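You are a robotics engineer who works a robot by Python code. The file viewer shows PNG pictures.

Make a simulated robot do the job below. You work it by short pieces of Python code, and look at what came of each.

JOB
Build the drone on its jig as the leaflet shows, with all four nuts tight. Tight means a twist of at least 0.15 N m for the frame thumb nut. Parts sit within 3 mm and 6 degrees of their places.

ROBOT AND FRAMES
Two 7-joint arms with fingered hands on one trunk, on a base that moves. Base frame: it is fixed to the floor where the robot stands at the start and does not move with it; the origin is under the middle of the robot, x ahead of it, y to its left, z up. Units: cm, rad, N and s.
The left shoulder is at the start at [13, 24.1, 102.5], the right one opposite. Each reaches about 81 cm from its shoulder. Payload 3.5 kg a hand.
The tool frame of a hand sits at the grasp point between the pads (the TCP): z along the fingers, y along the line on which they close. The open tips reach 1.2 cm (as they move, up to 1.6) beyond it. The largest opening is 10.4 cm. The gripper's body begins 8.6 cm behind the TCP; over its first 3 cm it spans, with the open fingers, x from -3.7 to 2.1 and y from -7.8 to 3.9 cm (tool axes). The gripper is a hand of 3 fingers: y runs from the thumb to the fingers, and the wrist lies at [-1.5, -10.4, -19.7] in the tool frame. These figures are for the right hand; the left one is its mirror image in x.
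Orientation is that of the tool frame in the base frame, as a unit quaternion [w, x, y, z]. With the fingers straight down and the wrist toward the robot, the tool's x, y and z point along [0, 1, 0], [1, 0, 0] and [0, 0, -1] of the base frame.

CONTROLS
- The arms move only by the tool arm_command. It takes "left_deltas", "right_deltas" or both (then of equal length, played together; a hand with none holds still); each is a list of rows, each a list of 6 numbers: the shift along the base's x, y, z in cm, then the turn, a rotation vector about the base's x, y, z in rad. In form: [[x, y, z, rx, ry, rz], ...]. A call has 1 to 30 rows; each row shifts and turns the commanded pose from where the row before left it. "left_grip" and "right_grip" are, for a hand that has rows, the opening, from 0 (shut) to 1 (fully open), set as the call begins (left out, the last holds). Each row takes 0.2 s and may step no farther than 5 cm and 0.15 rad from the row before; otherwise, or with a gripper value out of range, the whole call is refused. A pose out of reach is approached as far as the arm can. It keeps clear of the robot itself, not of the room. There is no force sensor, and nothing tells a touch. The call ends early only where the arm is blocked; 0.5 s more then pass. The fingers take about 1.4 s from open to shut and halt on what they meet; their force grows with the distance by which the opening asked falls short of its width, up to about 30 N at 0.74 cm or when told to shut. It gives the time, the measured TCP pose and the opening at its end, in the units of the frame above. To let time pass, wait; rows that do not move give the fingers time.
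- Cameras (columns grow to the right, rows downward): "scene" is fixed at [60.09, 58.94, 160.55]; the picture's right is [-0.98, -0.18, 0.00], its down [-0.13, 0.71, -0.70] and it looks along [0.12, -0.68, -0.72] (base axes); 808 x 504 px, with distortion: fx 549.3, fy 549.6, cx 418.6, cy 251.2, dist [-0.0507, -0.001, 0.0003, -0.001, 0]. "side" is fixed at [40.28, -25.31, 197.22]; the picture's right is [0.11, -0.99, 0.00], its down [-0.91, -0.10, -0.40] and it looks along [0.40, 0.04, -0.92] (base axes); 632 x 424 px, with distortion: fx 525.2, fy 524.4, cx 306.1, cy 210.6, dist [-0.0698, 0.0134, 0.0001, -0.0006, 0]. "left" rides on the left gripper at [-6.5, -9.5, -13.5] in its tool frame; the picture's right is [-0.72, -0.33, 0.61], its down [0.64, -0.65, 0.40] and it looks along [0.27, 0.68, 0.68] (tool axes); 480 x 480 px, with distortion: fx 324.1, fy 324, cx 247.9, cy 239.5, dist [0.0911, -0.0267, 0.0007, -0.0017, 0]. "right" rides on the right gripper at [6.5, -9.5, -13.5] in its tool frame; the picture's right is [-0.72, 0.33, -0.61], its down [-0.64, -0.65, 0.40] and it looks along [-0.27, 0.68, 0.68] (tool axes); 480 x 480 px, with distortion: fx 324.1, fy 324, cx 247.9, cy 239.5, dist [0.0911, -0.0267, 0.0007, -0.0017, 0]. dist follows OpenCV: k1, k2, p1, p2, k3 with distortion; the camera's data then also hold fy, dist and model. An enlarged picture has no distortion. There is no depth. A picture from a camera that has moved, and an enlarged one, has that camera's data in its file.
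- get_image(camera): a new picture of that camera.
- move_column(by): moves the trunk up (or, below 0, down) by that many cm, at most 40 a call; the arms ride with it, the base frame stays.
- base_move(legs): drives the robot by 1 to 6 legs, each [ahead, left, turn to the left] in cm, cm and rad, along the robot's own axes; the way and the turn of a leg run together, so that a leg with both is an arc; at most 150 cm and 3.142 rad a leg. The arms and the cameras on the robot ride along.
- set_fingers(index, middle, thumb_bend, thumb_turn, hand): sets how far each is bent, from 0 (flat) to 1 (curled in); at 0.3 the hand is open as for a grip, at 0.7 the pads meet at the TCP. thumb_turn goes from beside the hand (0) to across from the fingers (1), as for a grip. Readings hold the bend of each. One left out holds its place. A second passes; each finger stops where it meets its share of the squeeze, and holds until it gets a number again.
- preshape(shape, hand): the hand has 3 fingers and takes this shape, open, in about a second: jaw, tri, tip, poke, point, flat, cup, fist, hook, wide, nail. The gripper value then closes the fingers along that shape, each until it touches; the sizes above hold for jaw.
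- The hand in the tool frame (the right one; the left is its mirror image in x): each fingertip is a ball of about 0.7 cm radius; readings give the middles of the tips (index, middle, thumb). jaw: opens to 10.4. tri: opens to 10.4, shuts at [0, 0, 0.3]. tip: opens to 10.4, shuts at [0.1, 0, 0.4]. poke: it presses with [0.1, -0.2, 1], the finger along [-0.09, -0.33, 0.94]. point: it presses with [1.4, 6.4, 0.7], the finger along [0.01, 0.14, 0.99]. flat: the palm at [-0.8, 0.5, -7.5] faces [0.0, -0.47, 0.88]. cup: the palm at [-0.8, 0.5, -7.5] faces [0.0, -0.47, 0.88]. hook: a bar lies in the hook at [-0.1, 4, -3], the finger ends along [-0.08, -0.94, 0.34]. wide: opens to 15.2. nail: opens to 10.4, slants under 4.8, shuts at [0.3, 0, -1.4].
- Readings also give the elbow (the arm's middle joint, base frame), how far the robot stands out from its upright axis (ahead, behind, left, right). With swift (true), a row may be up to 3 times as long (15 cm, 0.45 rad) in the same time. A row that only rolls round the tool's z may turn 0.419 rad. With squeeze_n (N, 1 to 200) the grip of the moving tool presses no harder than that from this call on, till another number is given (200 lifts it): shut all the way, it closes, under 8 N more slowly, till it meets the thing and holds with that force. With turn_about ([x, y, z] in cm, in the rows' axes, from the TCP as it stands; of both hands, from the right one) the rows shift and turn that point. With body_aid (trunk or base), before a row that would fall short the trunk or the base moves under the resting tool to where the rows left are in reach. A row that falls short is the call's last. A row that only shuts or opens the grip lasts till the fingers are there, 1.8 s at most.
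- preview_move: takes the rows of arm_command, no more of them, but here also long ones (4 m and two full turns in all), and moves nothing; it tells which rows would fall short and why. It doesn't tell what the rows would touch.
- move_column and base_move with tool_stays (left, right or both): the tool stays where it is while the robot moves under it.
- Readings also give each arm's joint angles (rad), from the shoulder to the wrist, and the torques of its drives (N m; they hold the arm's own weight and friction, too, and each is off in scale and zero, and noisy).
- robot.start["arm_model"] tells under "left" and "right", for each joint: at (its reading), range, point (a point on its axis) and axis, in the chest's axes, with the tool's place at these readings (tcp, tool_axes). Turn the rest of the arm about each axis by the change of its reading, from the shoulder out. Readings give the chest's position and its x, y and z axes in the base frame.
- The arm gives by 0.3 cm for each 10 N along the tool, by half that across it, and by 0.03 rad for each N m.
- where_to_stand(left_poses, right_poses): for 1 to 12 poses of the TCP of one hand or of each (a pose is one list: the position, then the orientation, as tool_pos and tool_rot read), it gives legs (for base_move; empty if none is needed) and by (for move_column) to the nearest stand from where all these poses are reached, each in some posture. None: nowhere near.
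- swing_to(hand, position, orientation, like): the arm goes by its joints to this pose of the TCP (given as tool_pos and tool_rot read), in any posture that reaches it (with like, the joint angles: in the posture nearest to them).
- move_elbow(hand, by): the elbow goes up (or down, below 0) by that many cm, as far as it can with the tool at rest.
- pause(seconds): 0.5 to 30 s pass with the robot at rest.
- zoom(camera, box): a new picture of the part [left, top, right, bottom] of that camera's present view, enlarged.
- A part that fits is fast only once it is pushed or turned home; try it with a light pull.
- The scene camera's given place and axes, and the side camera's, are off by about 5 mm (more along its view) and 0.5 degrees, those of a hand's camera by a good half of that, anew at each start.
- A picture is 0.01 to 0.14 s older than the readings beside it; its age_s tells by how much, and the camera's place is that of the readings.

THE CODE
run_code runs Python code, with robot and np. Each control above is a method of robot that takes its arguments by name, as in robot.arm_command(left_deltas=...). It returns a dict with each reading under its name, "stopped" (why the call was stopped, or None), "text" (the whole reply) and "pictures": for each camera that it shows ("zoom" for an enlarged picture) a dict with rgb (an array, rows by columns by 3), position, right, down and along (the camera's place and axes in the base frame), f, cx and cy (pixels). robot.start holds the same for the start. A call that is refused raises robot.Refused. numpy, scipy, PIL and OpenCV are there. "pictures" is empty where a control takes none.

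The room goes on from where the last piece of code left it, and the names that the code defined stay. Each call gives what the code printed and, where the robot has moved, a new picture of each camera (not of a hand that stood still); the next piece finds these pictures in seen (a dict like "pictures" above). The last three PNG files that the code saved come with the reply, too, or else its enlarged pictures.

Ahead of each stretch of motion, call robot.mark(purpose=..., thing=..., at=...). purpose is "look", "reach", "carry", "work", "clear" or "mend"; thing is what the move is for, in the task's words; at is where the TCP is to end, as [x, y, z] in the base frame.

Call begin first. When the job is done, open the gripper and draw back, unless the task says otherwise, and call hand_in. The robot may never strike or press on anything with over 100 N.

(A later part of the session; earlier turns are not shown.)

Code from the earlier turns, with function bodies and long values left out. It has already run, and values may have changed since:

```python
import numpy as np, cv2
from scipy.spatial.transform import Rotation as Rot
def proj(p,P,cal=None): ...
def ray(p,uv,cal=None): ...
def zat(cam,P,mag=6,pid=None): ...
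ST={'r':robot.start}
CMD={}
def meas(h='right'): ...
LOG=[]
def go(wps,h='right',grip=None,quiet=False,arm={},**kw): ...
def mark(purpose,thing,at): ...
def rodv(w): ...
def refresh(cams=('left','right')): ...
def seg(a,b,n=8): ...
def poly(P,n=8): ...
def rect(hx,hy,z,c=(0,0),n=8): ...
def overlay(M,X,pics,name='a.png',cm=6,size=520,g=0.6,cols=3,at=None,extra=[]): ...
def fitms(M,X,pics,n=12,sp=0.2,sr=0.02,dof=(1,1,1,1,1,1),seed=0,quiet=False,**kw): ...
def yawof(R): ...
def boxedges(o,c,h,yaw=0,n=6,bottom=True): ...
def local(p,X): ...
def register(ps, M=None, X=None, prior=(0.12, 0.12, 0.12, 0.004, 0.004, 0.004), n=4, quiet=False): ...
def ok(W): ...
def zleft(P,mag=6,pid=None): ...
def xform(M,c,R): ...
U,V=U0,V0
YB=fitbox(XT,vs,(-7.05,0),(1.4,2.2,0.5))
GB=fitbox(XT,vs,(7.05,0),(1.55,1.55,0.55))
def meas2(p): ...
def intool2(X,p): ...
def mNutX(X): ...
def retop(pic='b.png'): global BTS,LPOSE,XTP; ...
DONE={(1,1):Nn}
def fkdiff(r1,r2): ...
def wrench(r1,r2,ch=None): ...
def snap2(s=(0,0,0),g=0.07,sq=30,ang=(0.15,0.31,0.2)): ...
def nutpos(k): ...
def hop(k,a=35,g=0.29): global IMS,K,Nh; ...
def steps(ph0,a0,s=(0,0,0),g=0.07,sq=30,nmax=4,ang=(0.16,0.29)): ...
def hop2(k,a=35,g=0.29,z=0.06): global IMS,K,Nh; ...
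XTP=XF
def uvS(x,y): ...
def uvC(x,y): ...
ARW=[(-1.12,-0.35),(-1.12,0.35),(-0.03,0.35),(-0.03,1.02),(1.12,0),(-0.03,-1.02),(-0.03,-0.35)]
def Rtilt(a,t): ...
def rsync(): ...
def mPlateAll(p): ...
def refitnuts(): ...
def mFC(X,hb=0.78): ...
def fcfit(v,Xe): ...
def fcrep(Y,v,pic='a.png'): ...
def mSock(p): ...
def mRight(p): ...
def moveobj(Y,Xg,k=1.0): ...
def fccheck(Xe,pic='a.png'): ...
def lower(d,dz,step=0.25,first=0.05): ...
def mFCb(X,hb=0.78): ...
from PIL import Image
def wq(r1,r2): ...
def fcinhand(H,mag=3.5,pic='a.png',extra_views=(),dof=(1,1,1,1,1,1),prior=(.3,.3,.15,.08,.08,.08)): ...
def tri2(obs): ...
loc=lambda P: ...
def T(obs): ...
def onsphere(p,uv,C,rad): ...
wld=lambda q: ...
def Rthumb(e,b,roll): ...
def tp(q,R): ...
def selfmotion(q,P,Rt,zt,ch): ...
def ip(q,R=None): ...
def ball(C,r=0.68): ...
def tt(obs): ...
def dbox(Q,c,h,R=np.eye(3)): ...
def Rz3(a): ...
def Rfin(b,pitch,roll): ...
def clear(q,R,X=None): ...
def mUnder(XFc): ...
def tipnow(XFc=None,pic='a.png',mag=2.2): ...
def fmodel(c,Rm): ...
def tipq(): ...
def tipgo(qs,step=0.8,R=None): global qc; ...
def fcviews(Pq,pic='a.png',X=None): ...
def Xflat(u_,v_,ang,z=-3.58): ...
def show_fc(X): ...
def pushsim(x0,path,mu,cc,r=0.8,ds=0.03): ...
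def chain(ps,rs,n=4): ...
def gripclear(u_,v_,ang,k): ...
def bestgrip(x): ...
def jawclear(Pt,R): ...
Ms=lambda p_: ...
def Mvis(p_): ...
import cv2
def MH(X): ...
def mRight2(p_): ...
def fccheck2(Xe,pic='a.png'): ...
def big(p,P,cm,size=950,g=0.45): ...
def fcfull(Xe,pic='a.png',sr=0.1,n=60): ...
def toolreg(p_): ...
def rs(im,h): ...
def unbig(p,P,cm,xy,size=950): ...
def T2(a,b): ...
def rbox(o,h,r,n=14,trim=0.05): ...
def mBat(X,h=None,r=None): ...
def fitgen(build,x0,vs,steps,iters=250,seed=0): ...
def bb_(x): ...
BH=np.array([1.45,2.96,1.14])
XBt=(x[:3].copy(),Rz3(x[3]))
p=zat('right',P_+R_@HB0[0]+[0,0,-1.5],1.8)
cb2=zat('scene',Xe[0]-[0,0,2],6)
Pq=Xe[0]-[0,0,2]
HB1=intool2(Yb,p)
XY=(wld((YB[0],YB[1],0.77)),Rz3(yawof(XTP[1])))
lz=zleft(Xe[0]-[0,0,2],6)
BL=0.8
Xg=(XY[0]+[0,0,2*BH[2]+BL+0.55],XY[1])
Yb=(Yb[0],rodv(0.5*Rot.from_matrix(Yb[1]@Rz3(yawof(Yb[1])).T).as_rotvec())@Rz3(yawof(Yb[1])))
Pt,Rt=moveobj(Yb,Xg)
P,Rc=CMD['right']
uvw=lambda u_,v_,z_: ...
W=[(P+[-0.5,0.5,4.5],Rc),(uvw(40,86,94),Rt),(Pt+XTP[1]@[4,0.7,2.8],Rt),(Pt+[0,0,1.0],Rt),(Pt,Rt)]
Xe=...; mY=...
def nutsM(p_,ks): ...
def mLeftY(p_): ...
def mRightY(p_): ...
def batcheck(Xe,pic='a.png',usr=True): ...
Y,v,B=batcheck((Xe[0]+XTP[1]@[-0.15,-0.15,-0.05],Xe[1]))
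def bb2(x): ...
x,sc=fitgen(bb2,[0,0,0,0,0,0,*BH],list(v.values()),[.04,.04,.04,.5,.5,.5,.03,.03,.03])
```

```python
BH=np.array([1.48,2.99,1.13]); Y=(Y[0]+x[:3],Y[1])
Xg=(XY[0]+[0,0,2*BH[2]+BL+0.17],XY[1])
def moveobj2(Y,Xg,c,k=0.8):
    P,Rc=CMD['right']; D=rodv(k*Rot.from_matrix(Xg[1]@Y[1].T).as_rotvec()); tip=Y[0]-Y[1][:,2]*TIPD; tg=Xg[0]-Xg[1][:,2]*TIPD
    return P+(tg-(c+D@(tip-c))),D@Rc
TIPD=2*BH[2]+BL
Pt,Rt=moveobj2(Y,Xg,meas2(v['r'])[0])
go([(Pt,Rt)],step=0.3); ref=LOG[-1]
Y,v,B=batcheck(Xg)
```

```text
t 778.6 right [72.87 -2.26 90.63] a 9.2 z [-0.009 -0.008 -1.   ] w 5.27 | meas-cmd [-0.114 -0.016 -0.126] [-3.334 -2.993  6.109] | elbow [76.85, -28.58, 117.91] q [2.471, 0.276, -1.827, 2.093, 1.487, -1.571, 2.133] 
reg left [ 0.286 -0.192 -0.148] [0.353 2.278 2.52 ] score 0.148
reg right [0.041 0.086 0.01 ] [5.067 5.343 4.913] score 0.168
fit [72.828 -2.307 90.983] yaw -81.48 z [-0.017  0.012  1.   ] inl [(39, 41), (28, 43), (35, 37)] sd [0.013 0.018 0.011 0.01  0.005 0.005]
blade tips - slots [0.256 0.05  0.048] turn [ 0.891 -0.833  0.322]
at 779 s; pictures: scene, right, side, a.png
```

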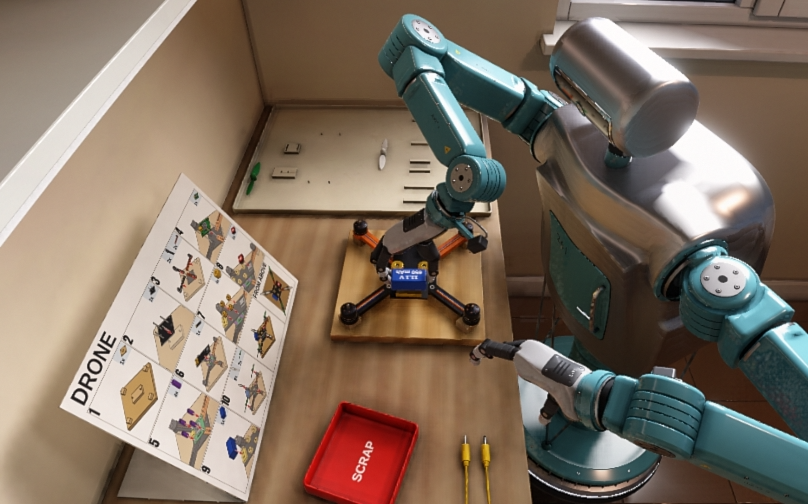

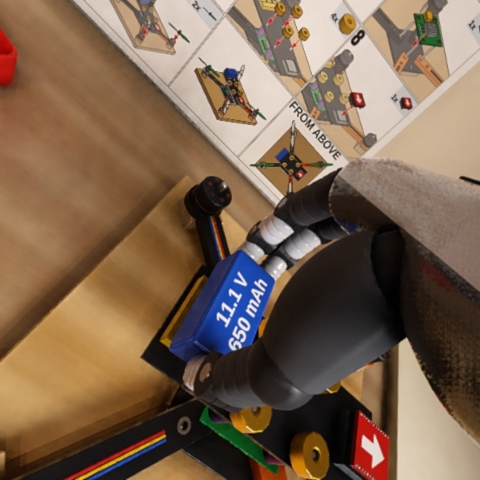

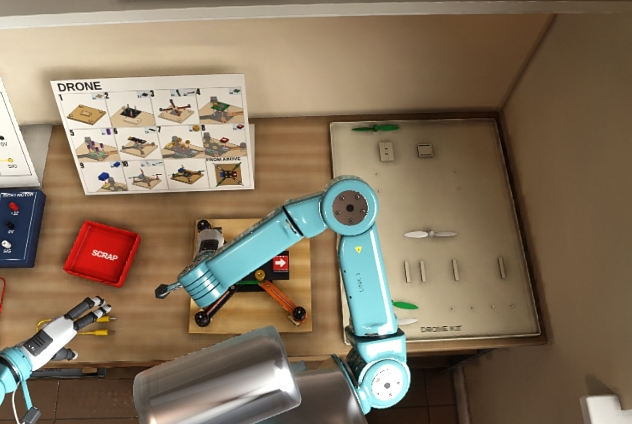

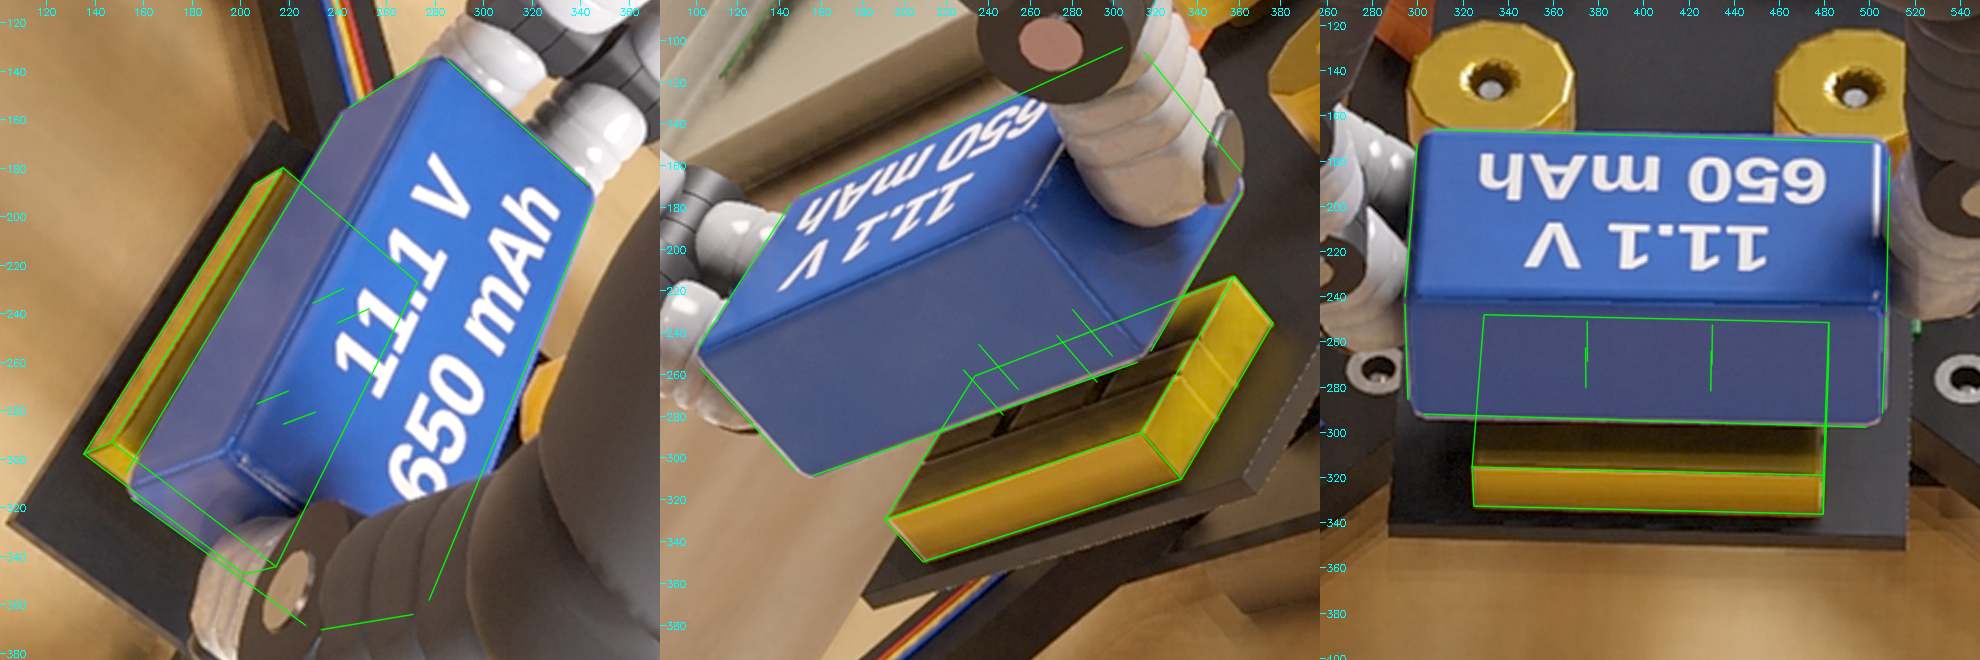

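```python
Xg=(XY[0]+[0.02*0,0,TIPD+0.1]+XY[1]@[0.05,0,0],XY[1])
Pt,Rt=moveobj2(Y,Xg,meas2(v['r'])[0],k=0.6)
go([(Pt,Rt)],step=0.3); ref=LOG[-1]
Y,v,B=batcheck(Xg,pic=None)
Image.fromarray(np.hstack([big(v['l'],XY[0]+[0,0,0.3],2.4,g=0.45),big(v['c'],XY[0]+[0,0,0.6],3.6,g=0.6)])).save('a.png')
```

```text
t 779.3 right [72.91 -2.22 90.79] a 8.6 z [-0.021 -0.    -1.   ] w 5.27 | meas-cmd [-0.024 -0.152 -0.016] [-3.141 -1.54  -1.864] | elbow [76.97, -28.65, 117.97] q [2.47, 0.281, -1.824, 2.084, 1.492, -1.567, 2.133] 
reg left [ 0.275 -0.197 -0.141] [0.231 2.537 1.204] score 0.149
reg right [ 0.118 -0.026  0.043] [0.89  6.565 4.537] score 0.170
fit [72.912 -2.25  91.075] yaw -81.91 z [-0.008  0.006  1.   ] inl [(38, 41), (35, 46), (36, 38)] sd [0.012 0.017 0.011 0.01  0.004 0.005]
blade tips - slots [0.187 0.114 0.139] turn [ 0.38  -0.38  -0.116]
at 779 s; pictures: scene, side, a.png
```

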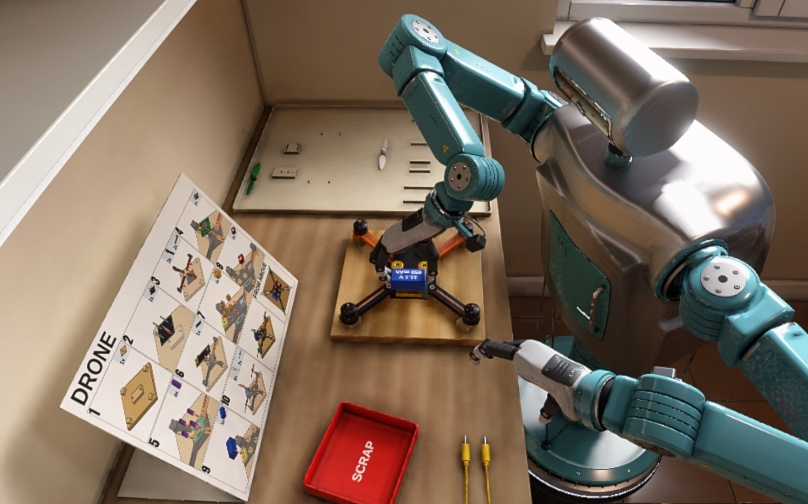

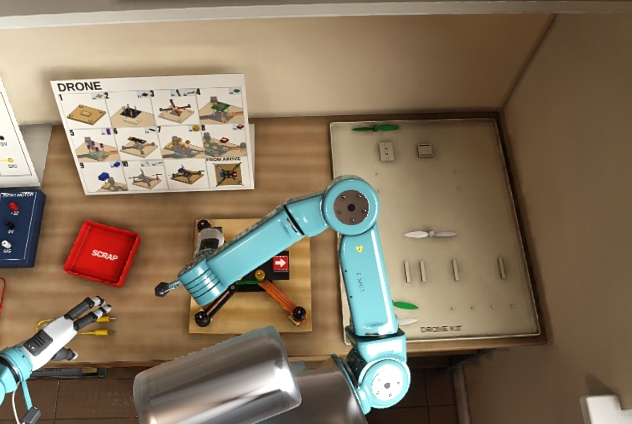

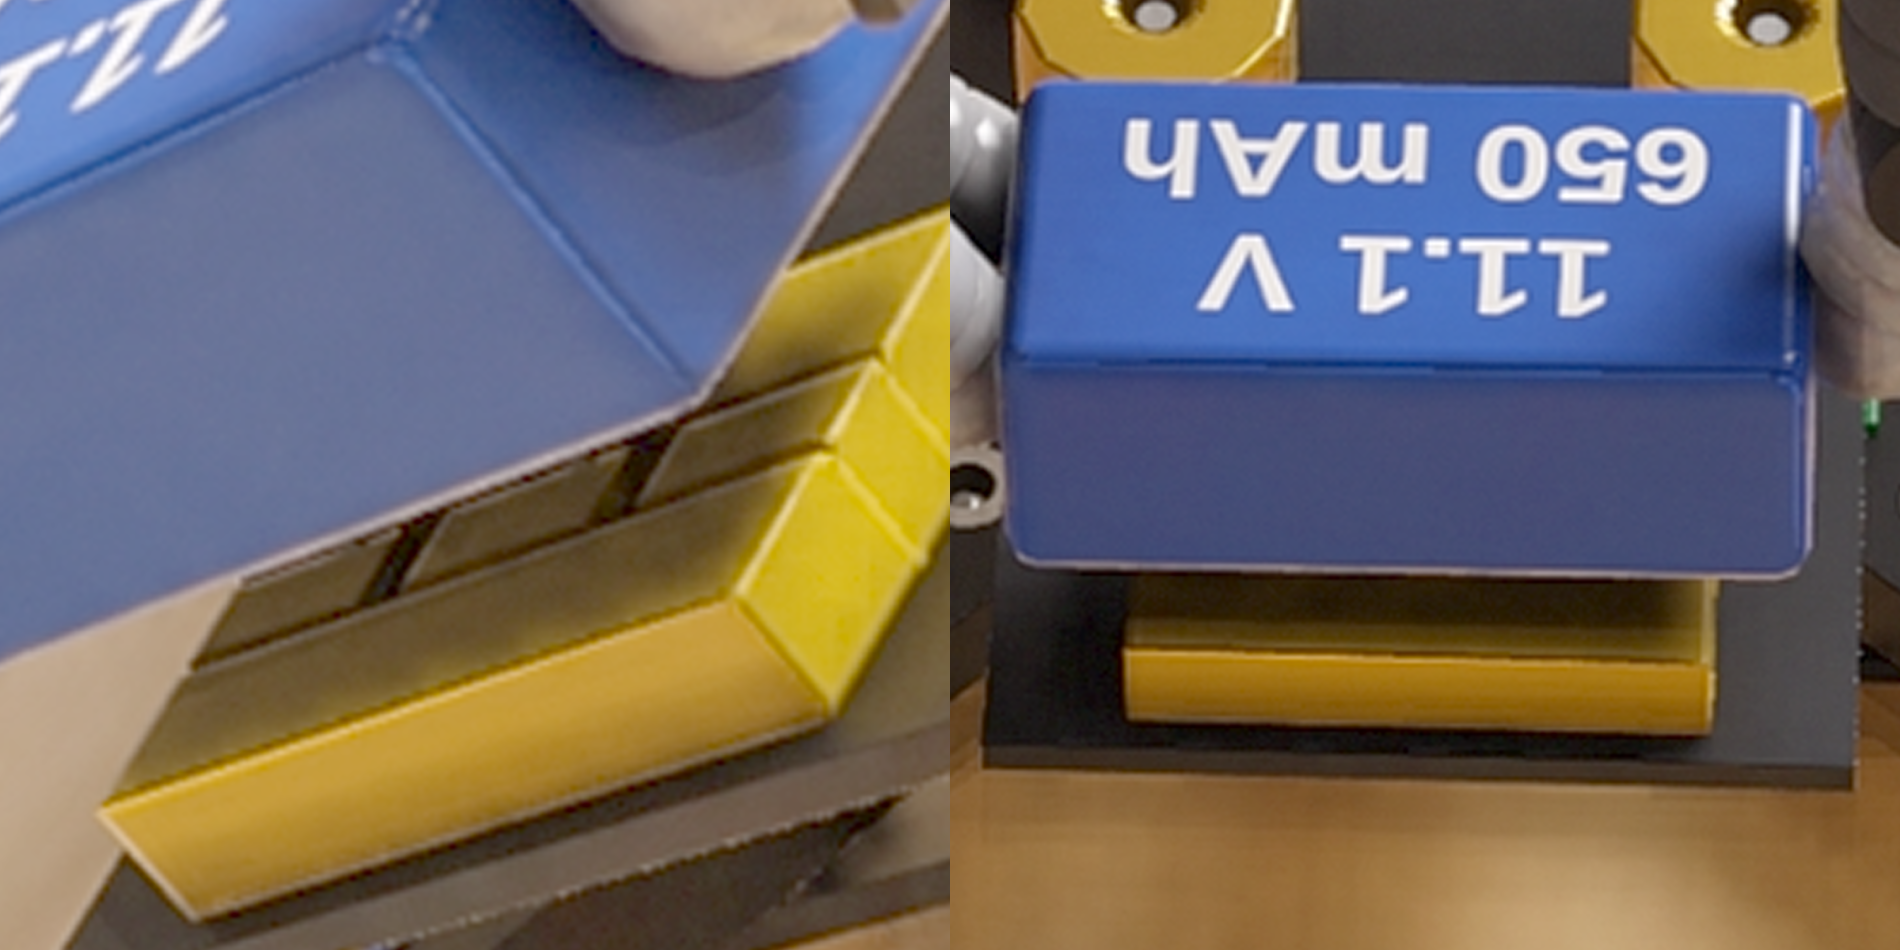

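```python
P,Rc=CMD['right']; d=XY[1]@[-0.17,-0.11,-0.12]
go([(P+d,Rc)],step=0.3)
print(wq(LOG[-1],ref))
Y,v,B=batcheck((Y[0]+d,Y[1]),pic=None)
Image.fromarray(np.hstack([big(v['l'],XY[0]+[0,0,0.3],2.0,g=0.4),big(v['c'],XY[0]+[0,0,0.6],3.6,g=0.6)])).save('a.png')
```

```text
t 780.3 right [72.79 -2.05 90.71] a 8.6 z [-0.018 -0.003 -1.   ] w 5.27 | meas-cmd [-0.01  -0.134  0.024] [-5.746 -4.576 -1.839] | elbow [76.53, -28.36, 118.25] q [2.466, 0.271, -1.824, 2.077, 1.492, -1.569, 2.136] 
t 780.3 force on hand (tool) [0.5 0.9 1.3] Tz 0.01 +- 0.08 res [-0.4  0.2  0.3 -0.3  0.1 -0.1 -0.1] dtau [ 0.1   0.09  0.48  0.02  0.12 -0.05 -0.02] tips [[0.58, 3.19, 0.38], [-1.13, 3.25, 0.37], [0.0, -3.7, 0.28]]
reg left [ 0.275 -0.2   -0.142] [-0.055  2.513  1.32 ] score 0.149
reg right [-0.137 -0.067  0.099] [8.101 4.615 5.822] score 0.169
fit [72.821 -2.03  90.979] yaw -82.02 z [-0.008  0.006  1.   ] inl [(38, 41), (39, 46), (33, 37)] sd [0.012 0.017 0.01  0.01  0.004 0.005]
blade tips - slots [-0.043  0.057  0.044] turn [ 0.433 -0.402 -0.224]
at 780 s; pictures: scene, side, a.png
```

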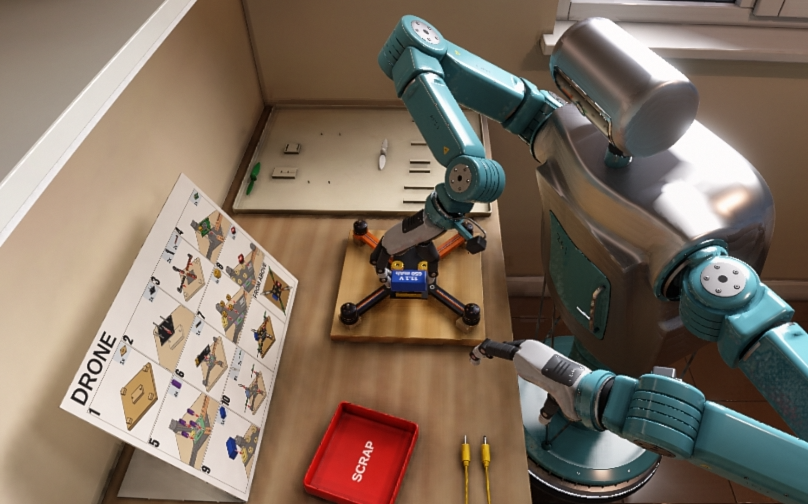

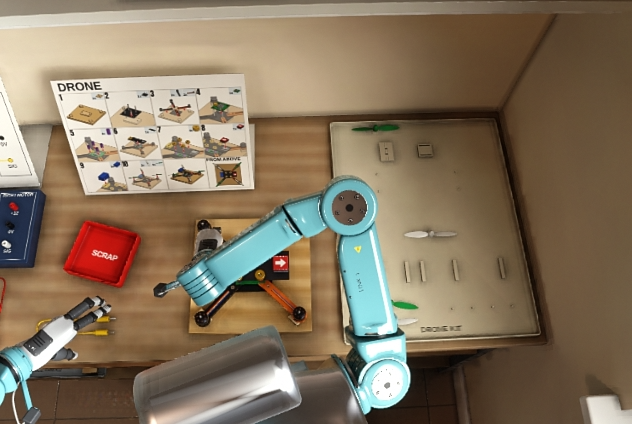

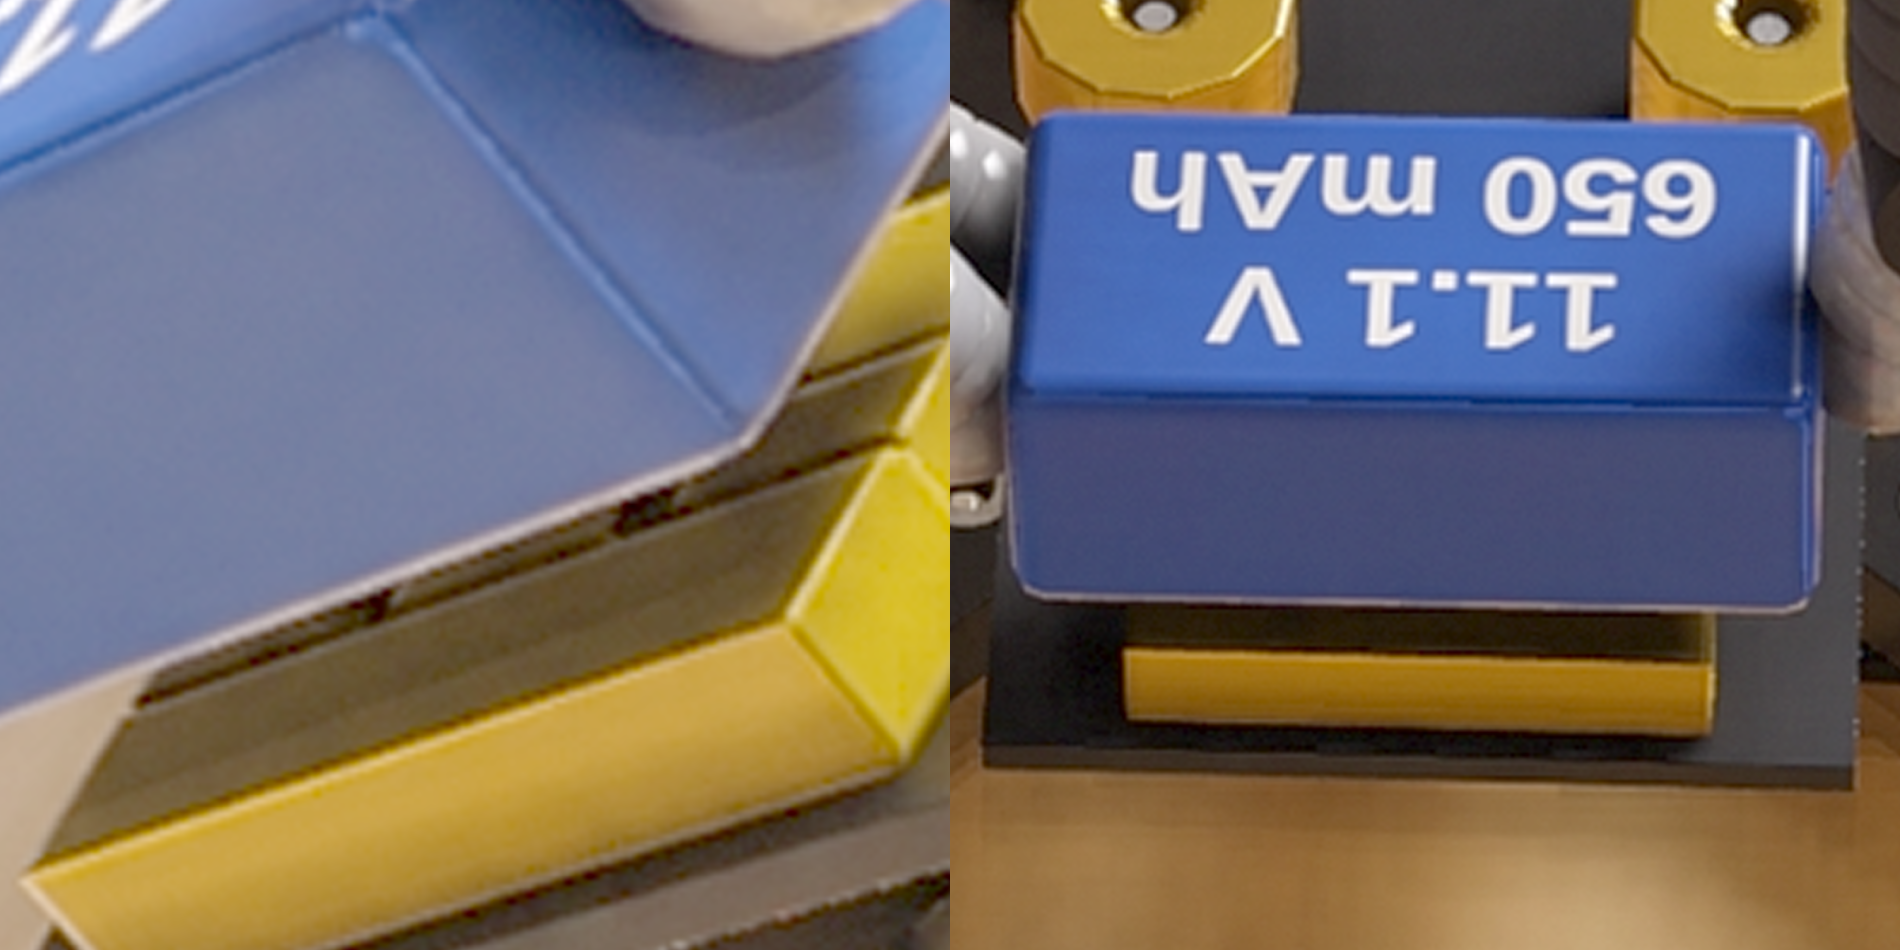

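```python
ref=LOG[-1]
lower((XY[1]@[0.03,-0.05,0])[:2],0.6,step=0.15,first=0.03)
print(wq(LOG[-1],ref))
Y,v,B=batcheck((Y[0]-[0,0,0.4],Y[1]),pic=None)
Image.fromarray(np.hstack([big(v['l'],XY[0]+[0,0,0.8],3.6,g=0.5),big(v['c'],XY[0]+[0,0,0.6],3.8,g=0.6)])).save('a.png')
```

```text
t 781.6 right [72.7  -2.   90.52] a 8.8 z [-0.02   0.004 -1.   ] w 5.3 | meas-cmd [-0.055 -0.048  0.434] [ 1.229 -2.635  0.905] | elbow [76.87, -28.38, 117.83] q [2.459, 0.274, -1.826, 2.086, 1.48, -1.566, 2.147] 
t 781.6 force on hand (tool) [ 0.1  0.5 -9.9] Tz -0.07 +- 0.08 res [ 0.   1.6  0.   1.8 -0.7  0.3  0.3] dtau [-3.51 -0.42 -2.26  2.09  0.86  0.6  -0.1 ] tips [[0.58, 3.19, 0.38], [-1.13, 3.25, 0.37], [0.0, -3.7, 0.28]]
reg left [ 0.164 -0.169 -0.092] [0.12  2.734 1.256] score 0.147
reg right [0.096 0.059 0.094] [3.886 2.47  2.944] score 0.161
fit [72.749 -2.054 90.86 ] yaw -81.80 z [-0.01  -0.018  1.   ] inl [(41, 42), (35, 42), (36, 38)] sd [0.012 0.016 0.01  0.009 0.004 0.005]
blade tips - slots [-0.1   -0.001 -0.075] turn [ 0.723  0.941 -0.014]
at 782 s; pictures: scene, side, a.png
```

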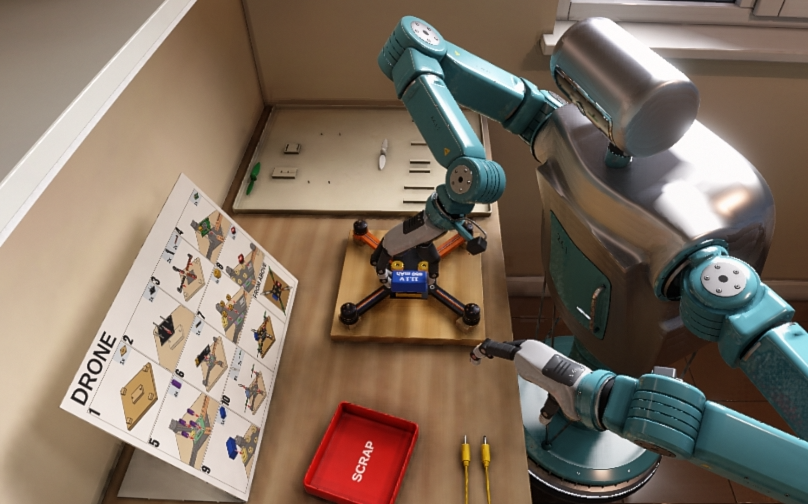

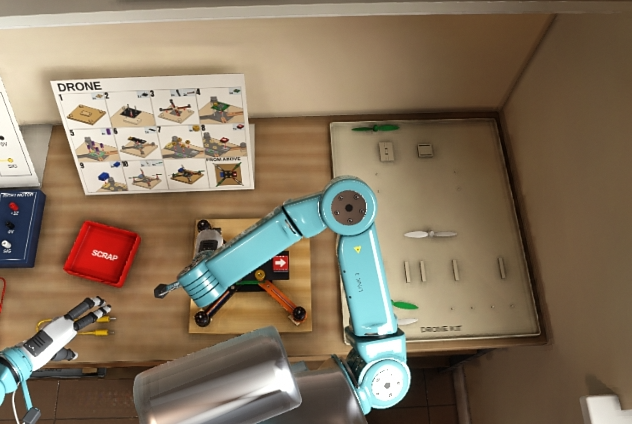

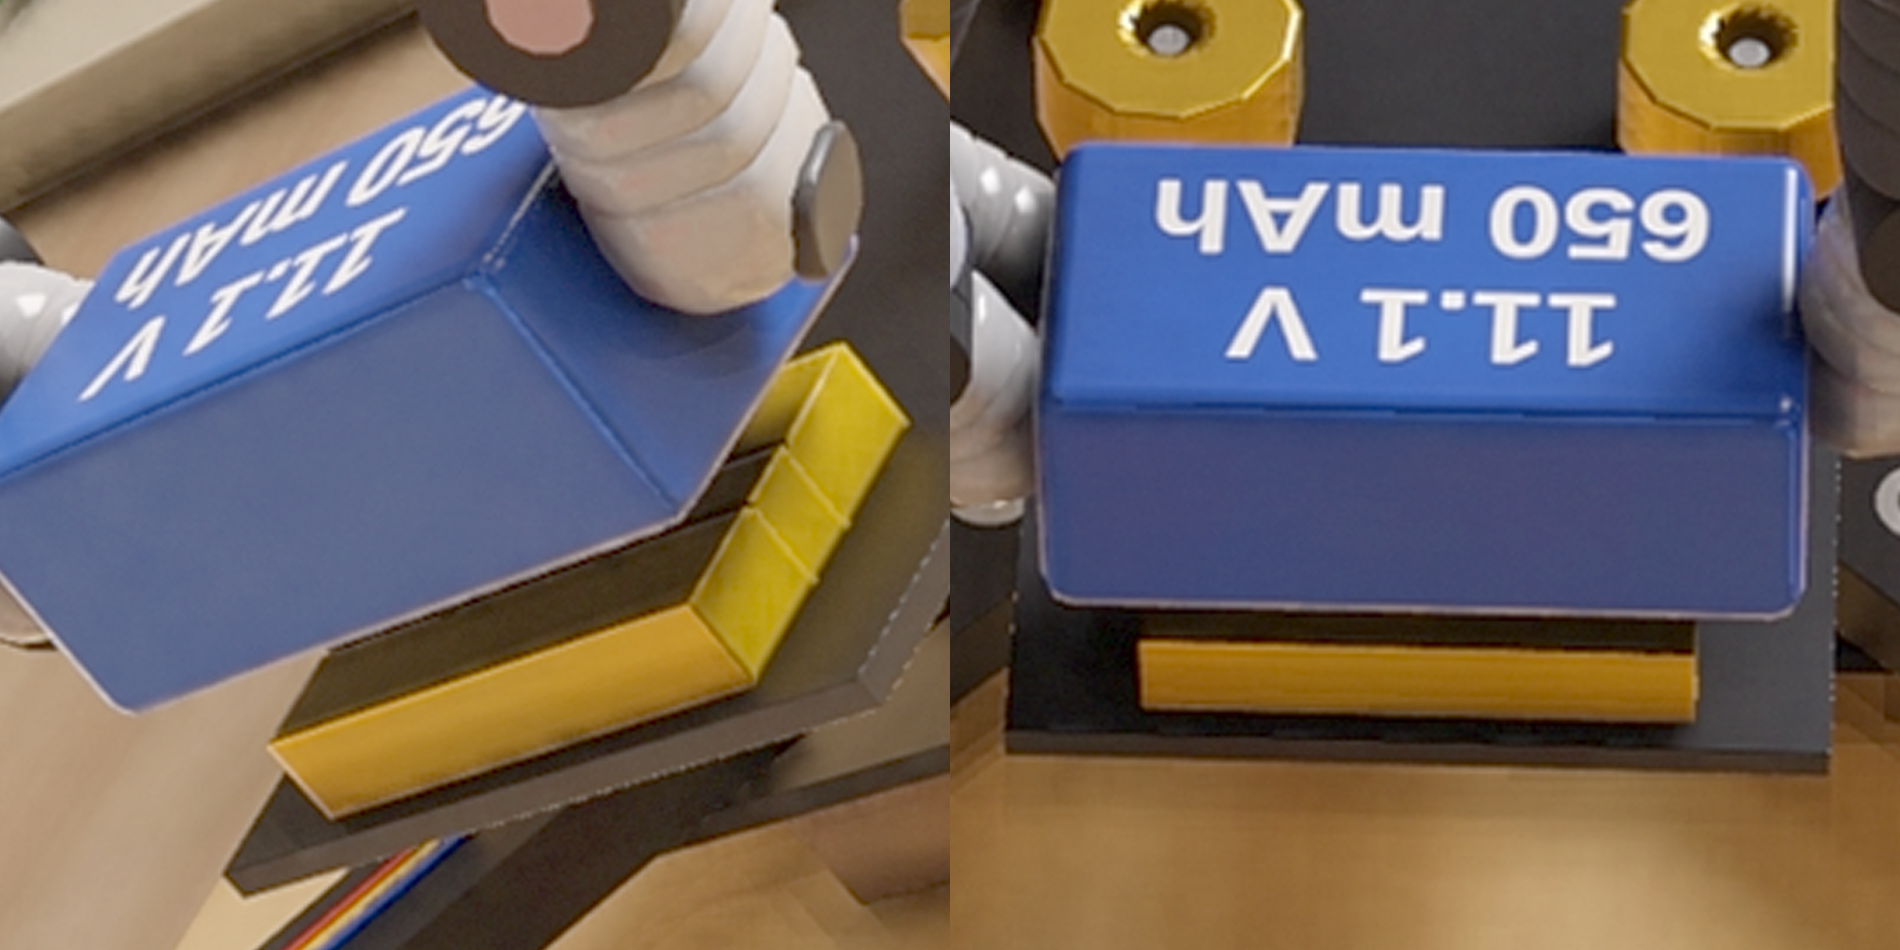

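```python
Xl=(Yb[0].copy(),Yb[1])
Xl=fitms(mBat(Xl),Xl,[lz],n=40,sp=0.3,sr=0.005,rng=(0.4,0.2,0.1,0.06),prior=(.5,.5,.5,.005,.005,.005))
Pq=np.array(Yb[0])
# corner pixels of the two blades as read from the earlier enlarged picture
c0=PQ0=None
Cq=None
imq=big(lz,Xl[0]-[0,0,2.9],1.8,g=0.6)
def drawp(im,p_,Pc,cm,pts,size=950,col=(0,255,0)):
    uv=np.array(proj(p_,Pc)).ravel(); s=p_['f']/np.linalg.norm(np.array(p_['position'])-Pc)*cm
    q=[(np.array(proj(p_,a)).ravel()-uv)*size/(2*s)+size/2 for a in pts]
    for a,b in zip(q[:-1],q[1:]): cv2.line(im,tuple(int(x_) for x_ in a),tuple(int(x_) for x_ in b),col,1,cv2.LINE_AA)
for sy in(1,-1):
    drawp(imq,lz,Xl[0]-[0,0,2.9],1.8,[Xl[0]+Xl[1]@np.array(q) for q in [(-.25,sy*.8,-2.26),(-.25,sy*.8,-3.06),(.25,sy*.8,-3.06),(.25,sy*.8,-2.26)]])
for m in mBat(Xl)(lz): drawp(imq,lz,Xl[0]-[0,0,2.9],1.8,[Xl[0]+Xl[1]@m[1],Xl[0]+Xl[1]@m[2]])
Image.fromarray(imq).save('a.png')
```

```text
fit [109.305 -38.605  85.374] yaw -83.03 z [-0.01  -0.029  1.   ] inl [(41, 46)] sd [0.381 0.314 0.108 0.008 0.006 0.009]
at 782 s; pictures: a.png
```

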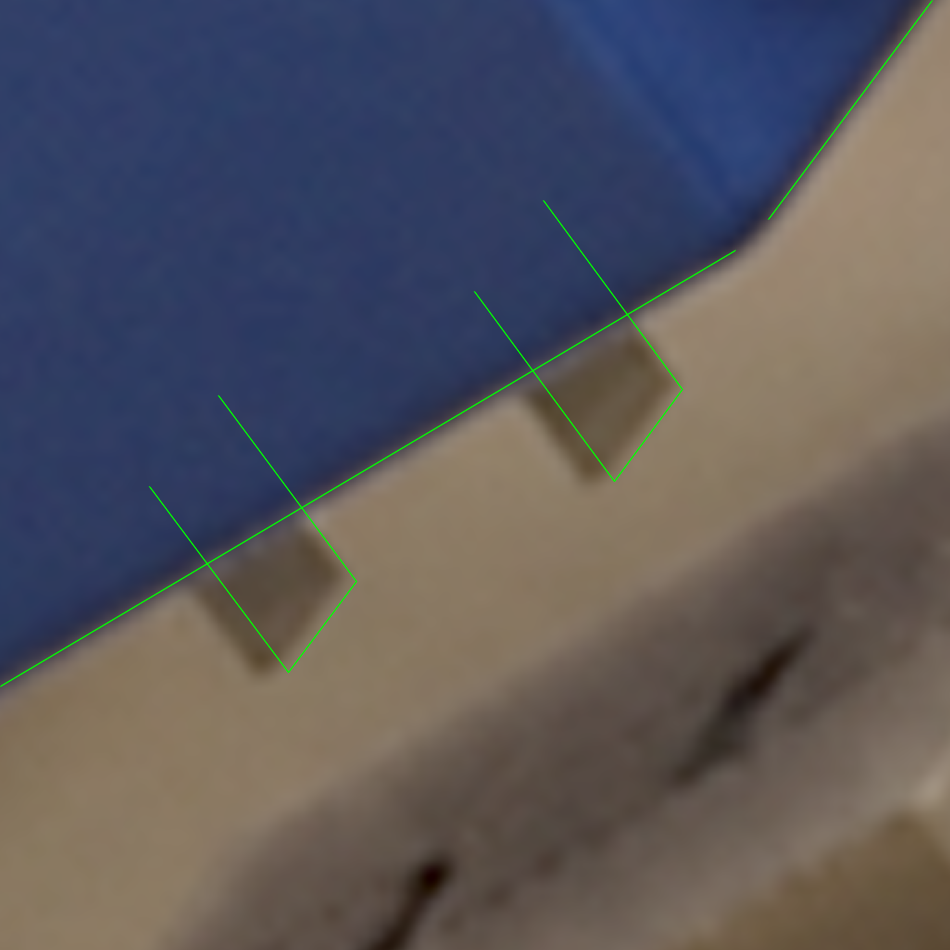

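```python
BL=0.76; TIPD=2*BH[2]+BL
P,Rc=CMD['right']; e=XY[1][:,0]
go([(P+[0,0,0.28]+0.05*e,Rc),(P+[0,0,0.28]+0.15*e,Rc),(P+[0,0,-0.15]+0.14*e,Rc)],step=0.15,blend=0.03)
print(wq(LOG[-1],ref))
Y,v,B=batcheck((Y[0]-[0,0,0.1]+0.1*e,Y[1]),pic=None)
Image.fromarray(np.hstack([big(v['l'],XY[0]+[0,0,0.8],3.6,g=0.5),big(v['c'],XY[0]+[0,0,0.6],3.8,g=0.6)])).save('a.png')
```

```text
t 783.5 right [72.74 -2.01 90.29] a 8.6 z [-0.017  0.004 -1.   ] w 5.3 | meas-cmd [-0.035  0.081  0.354] [ 1.412 -5.449 -1.922] | elbow [76.8, -28.42, 117.64] q [2.456, 0.274, -1.826, 2.091, 1.477, -1.567, 2.15] 
t 783.5 force on hand (tool) [ -0.9   2.1 -10. ] Tz 0.01 +- 0.08 res [ 0.2 -0.4 -0.2  1.4 -0.7 -0.2  0.3] dtau [-3.57 -1.9  -1.94  2.18  1.02  0.84 -0.04] tips [[0.61, 3.27, 0.43], [-1.13, 3.25, 0.37], [0.0, -3.7, 0.28]]
reg left [ 0.284 -0.214 -0.145] [1.774 2.45  2.088] score 0.149
reg right [0.156 0.001 0.214] [4.09  5.311 3.431] score 0.163
fit [72.81  -2.138 90.731] yaw -81.57 z [-0.01  -0.014  1.   ] inl [(40, 43), (29, 36), (35, 41)] sd [0.012 0.017 0.011 0.01  0.005 0.005]
blade tips - slots [ 0.004  0.045 -0.164] turn [0.696 0.701 0.216]
at 783 s; pictures: scene, side, a.png
```

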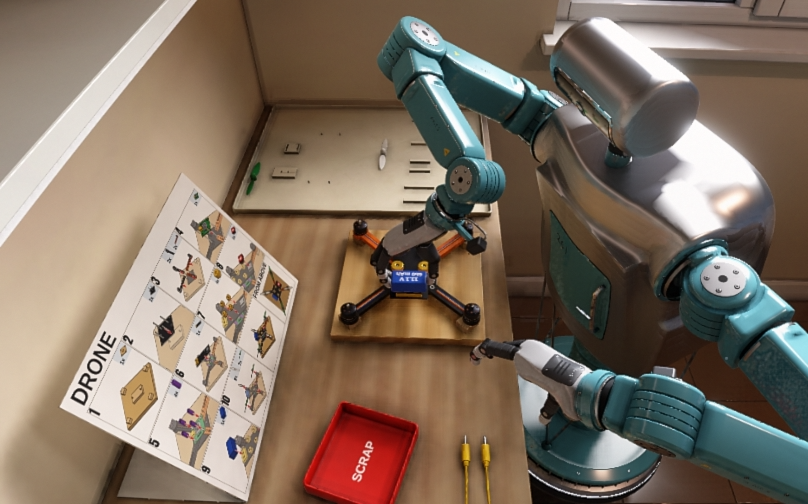

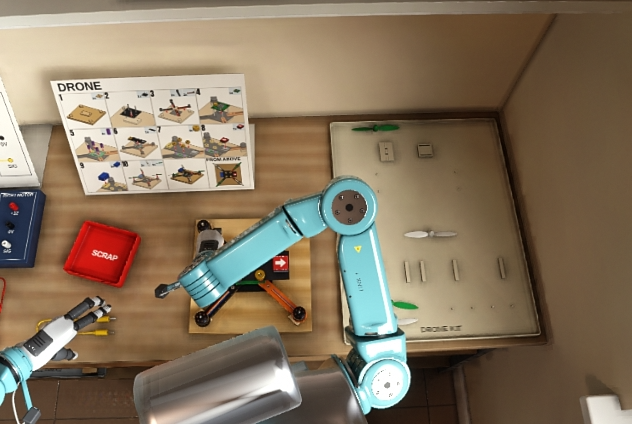

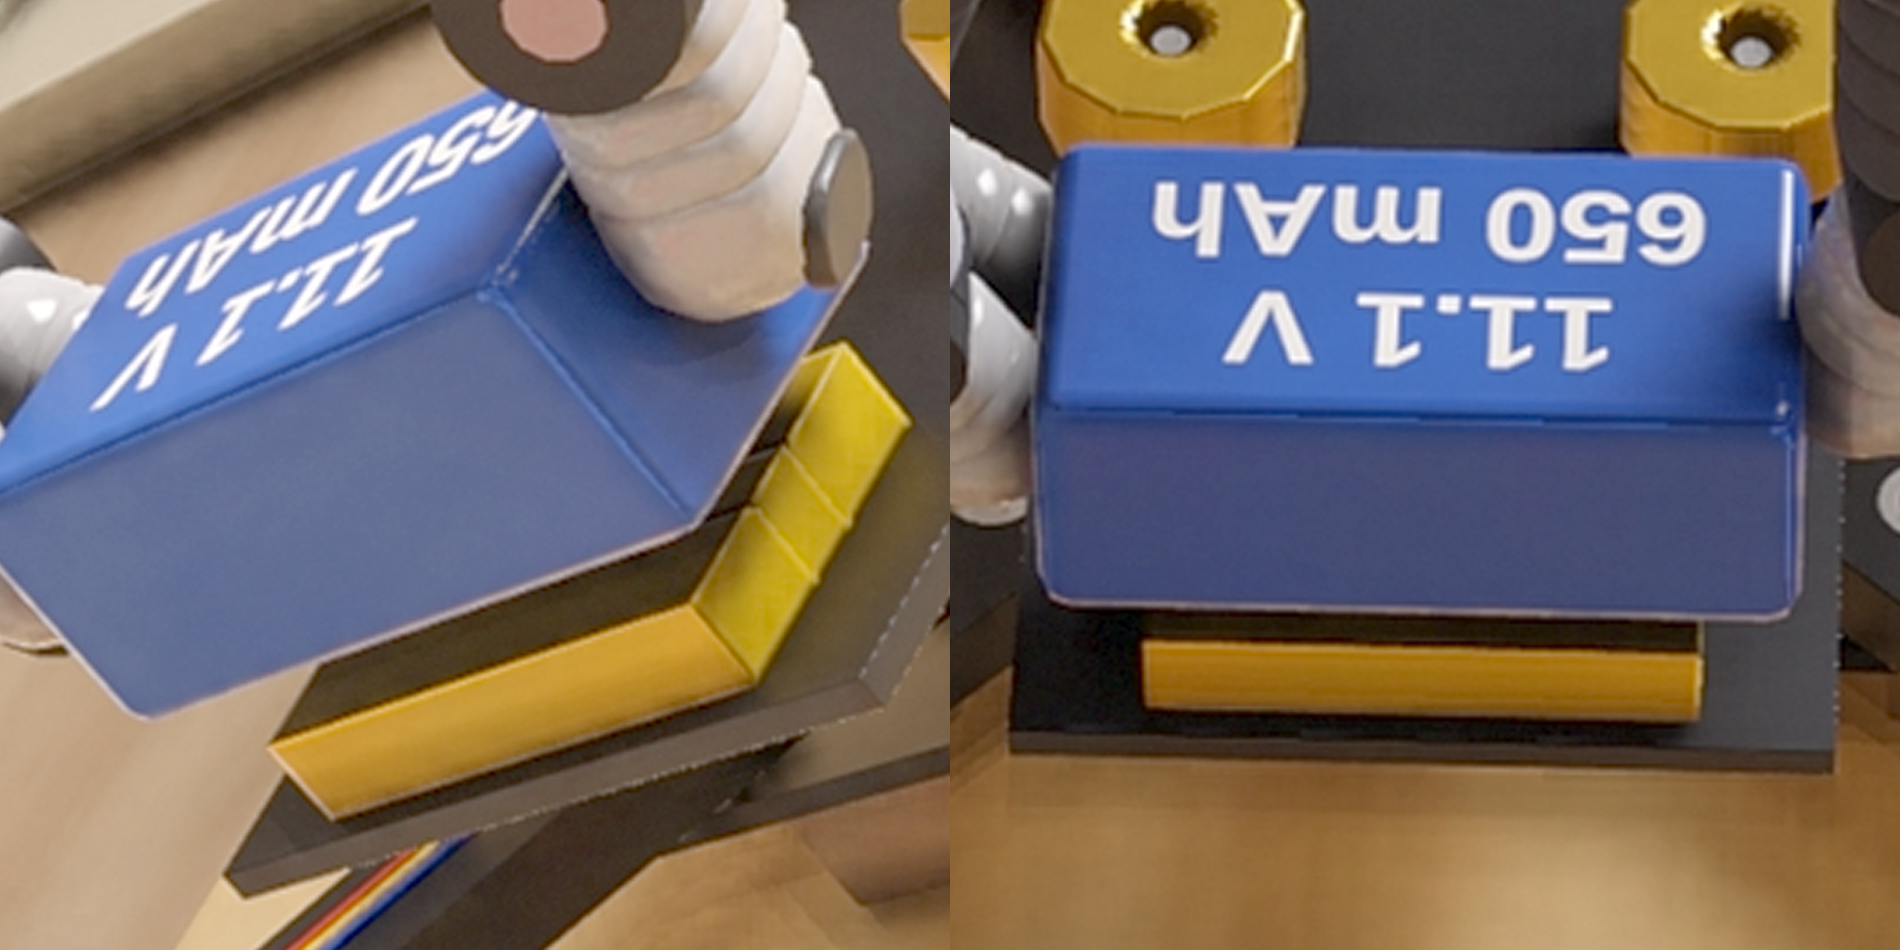

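```python
import inspect
mark('work','blue battery',(72.76,-2.05,89.7))
z0=ST['r']['right_tool_pos'][2]
lower((0,0),0.55,step=0.2,first=0.15)
print(wq(LOG[-1],ref), ST['r']['right_tool_pos'][2]-CMD['right'][0][2])
dz=z0-ST['r']['right_tool_pos'][2]
Y,v,B=batcheck((Y[0]-[0,0,dz],Y[1]),pic='a.png')
```

```text
t 784.7 right [72.91 -2.03 89.87] a 8.8 z [-0.02   0.001 -1.   ] w 5.31 | meas-cmd [0.135 0.061 0.484] [-1.591 -2.849  0.937] | elbow [77.05, -27.75, 117.55] q [2.447, 0.272, -1.833, 2.093, 1.466, -1.564, 2.157] 
t 784.7 force on hand (tool) [ -1.2   1.7 -11. ] Tz 0.02 +- 0.08 res [ 0.3 -0.2 -0.3  2.3 -1.1 -0.2  0.5] dtau [-3.78 -1.83 -2.22  2.4   0.94  0.89 -0.01] tips [[0.61, 3.27, 0.43], [-1.1, 3.28, 0.34], [0.0, -3.7, 0.28]] 0.48378095547376176
reg left [ 0.191 -0.178 -0.109] [ 1.429  2.585 -0.479] score 0.142
reg right [-0.076 -0.013  0.092] [0.199 7.597 0.002] score 0.160
fit [72.802 -2.105 90.297] yaw -81.50 z [-0.013  0.01   1.   ] inl [(40, 43), (40, 43), (34, 40)] sd [0.013 0.017 0.011 0.01  0.005 0.005]
blade tips - slots [ 0.044  0.041 -0.598] turn [ 0.67  -0.691  0.301]
at 785 s; pictures: scene, right, side, a.png
```

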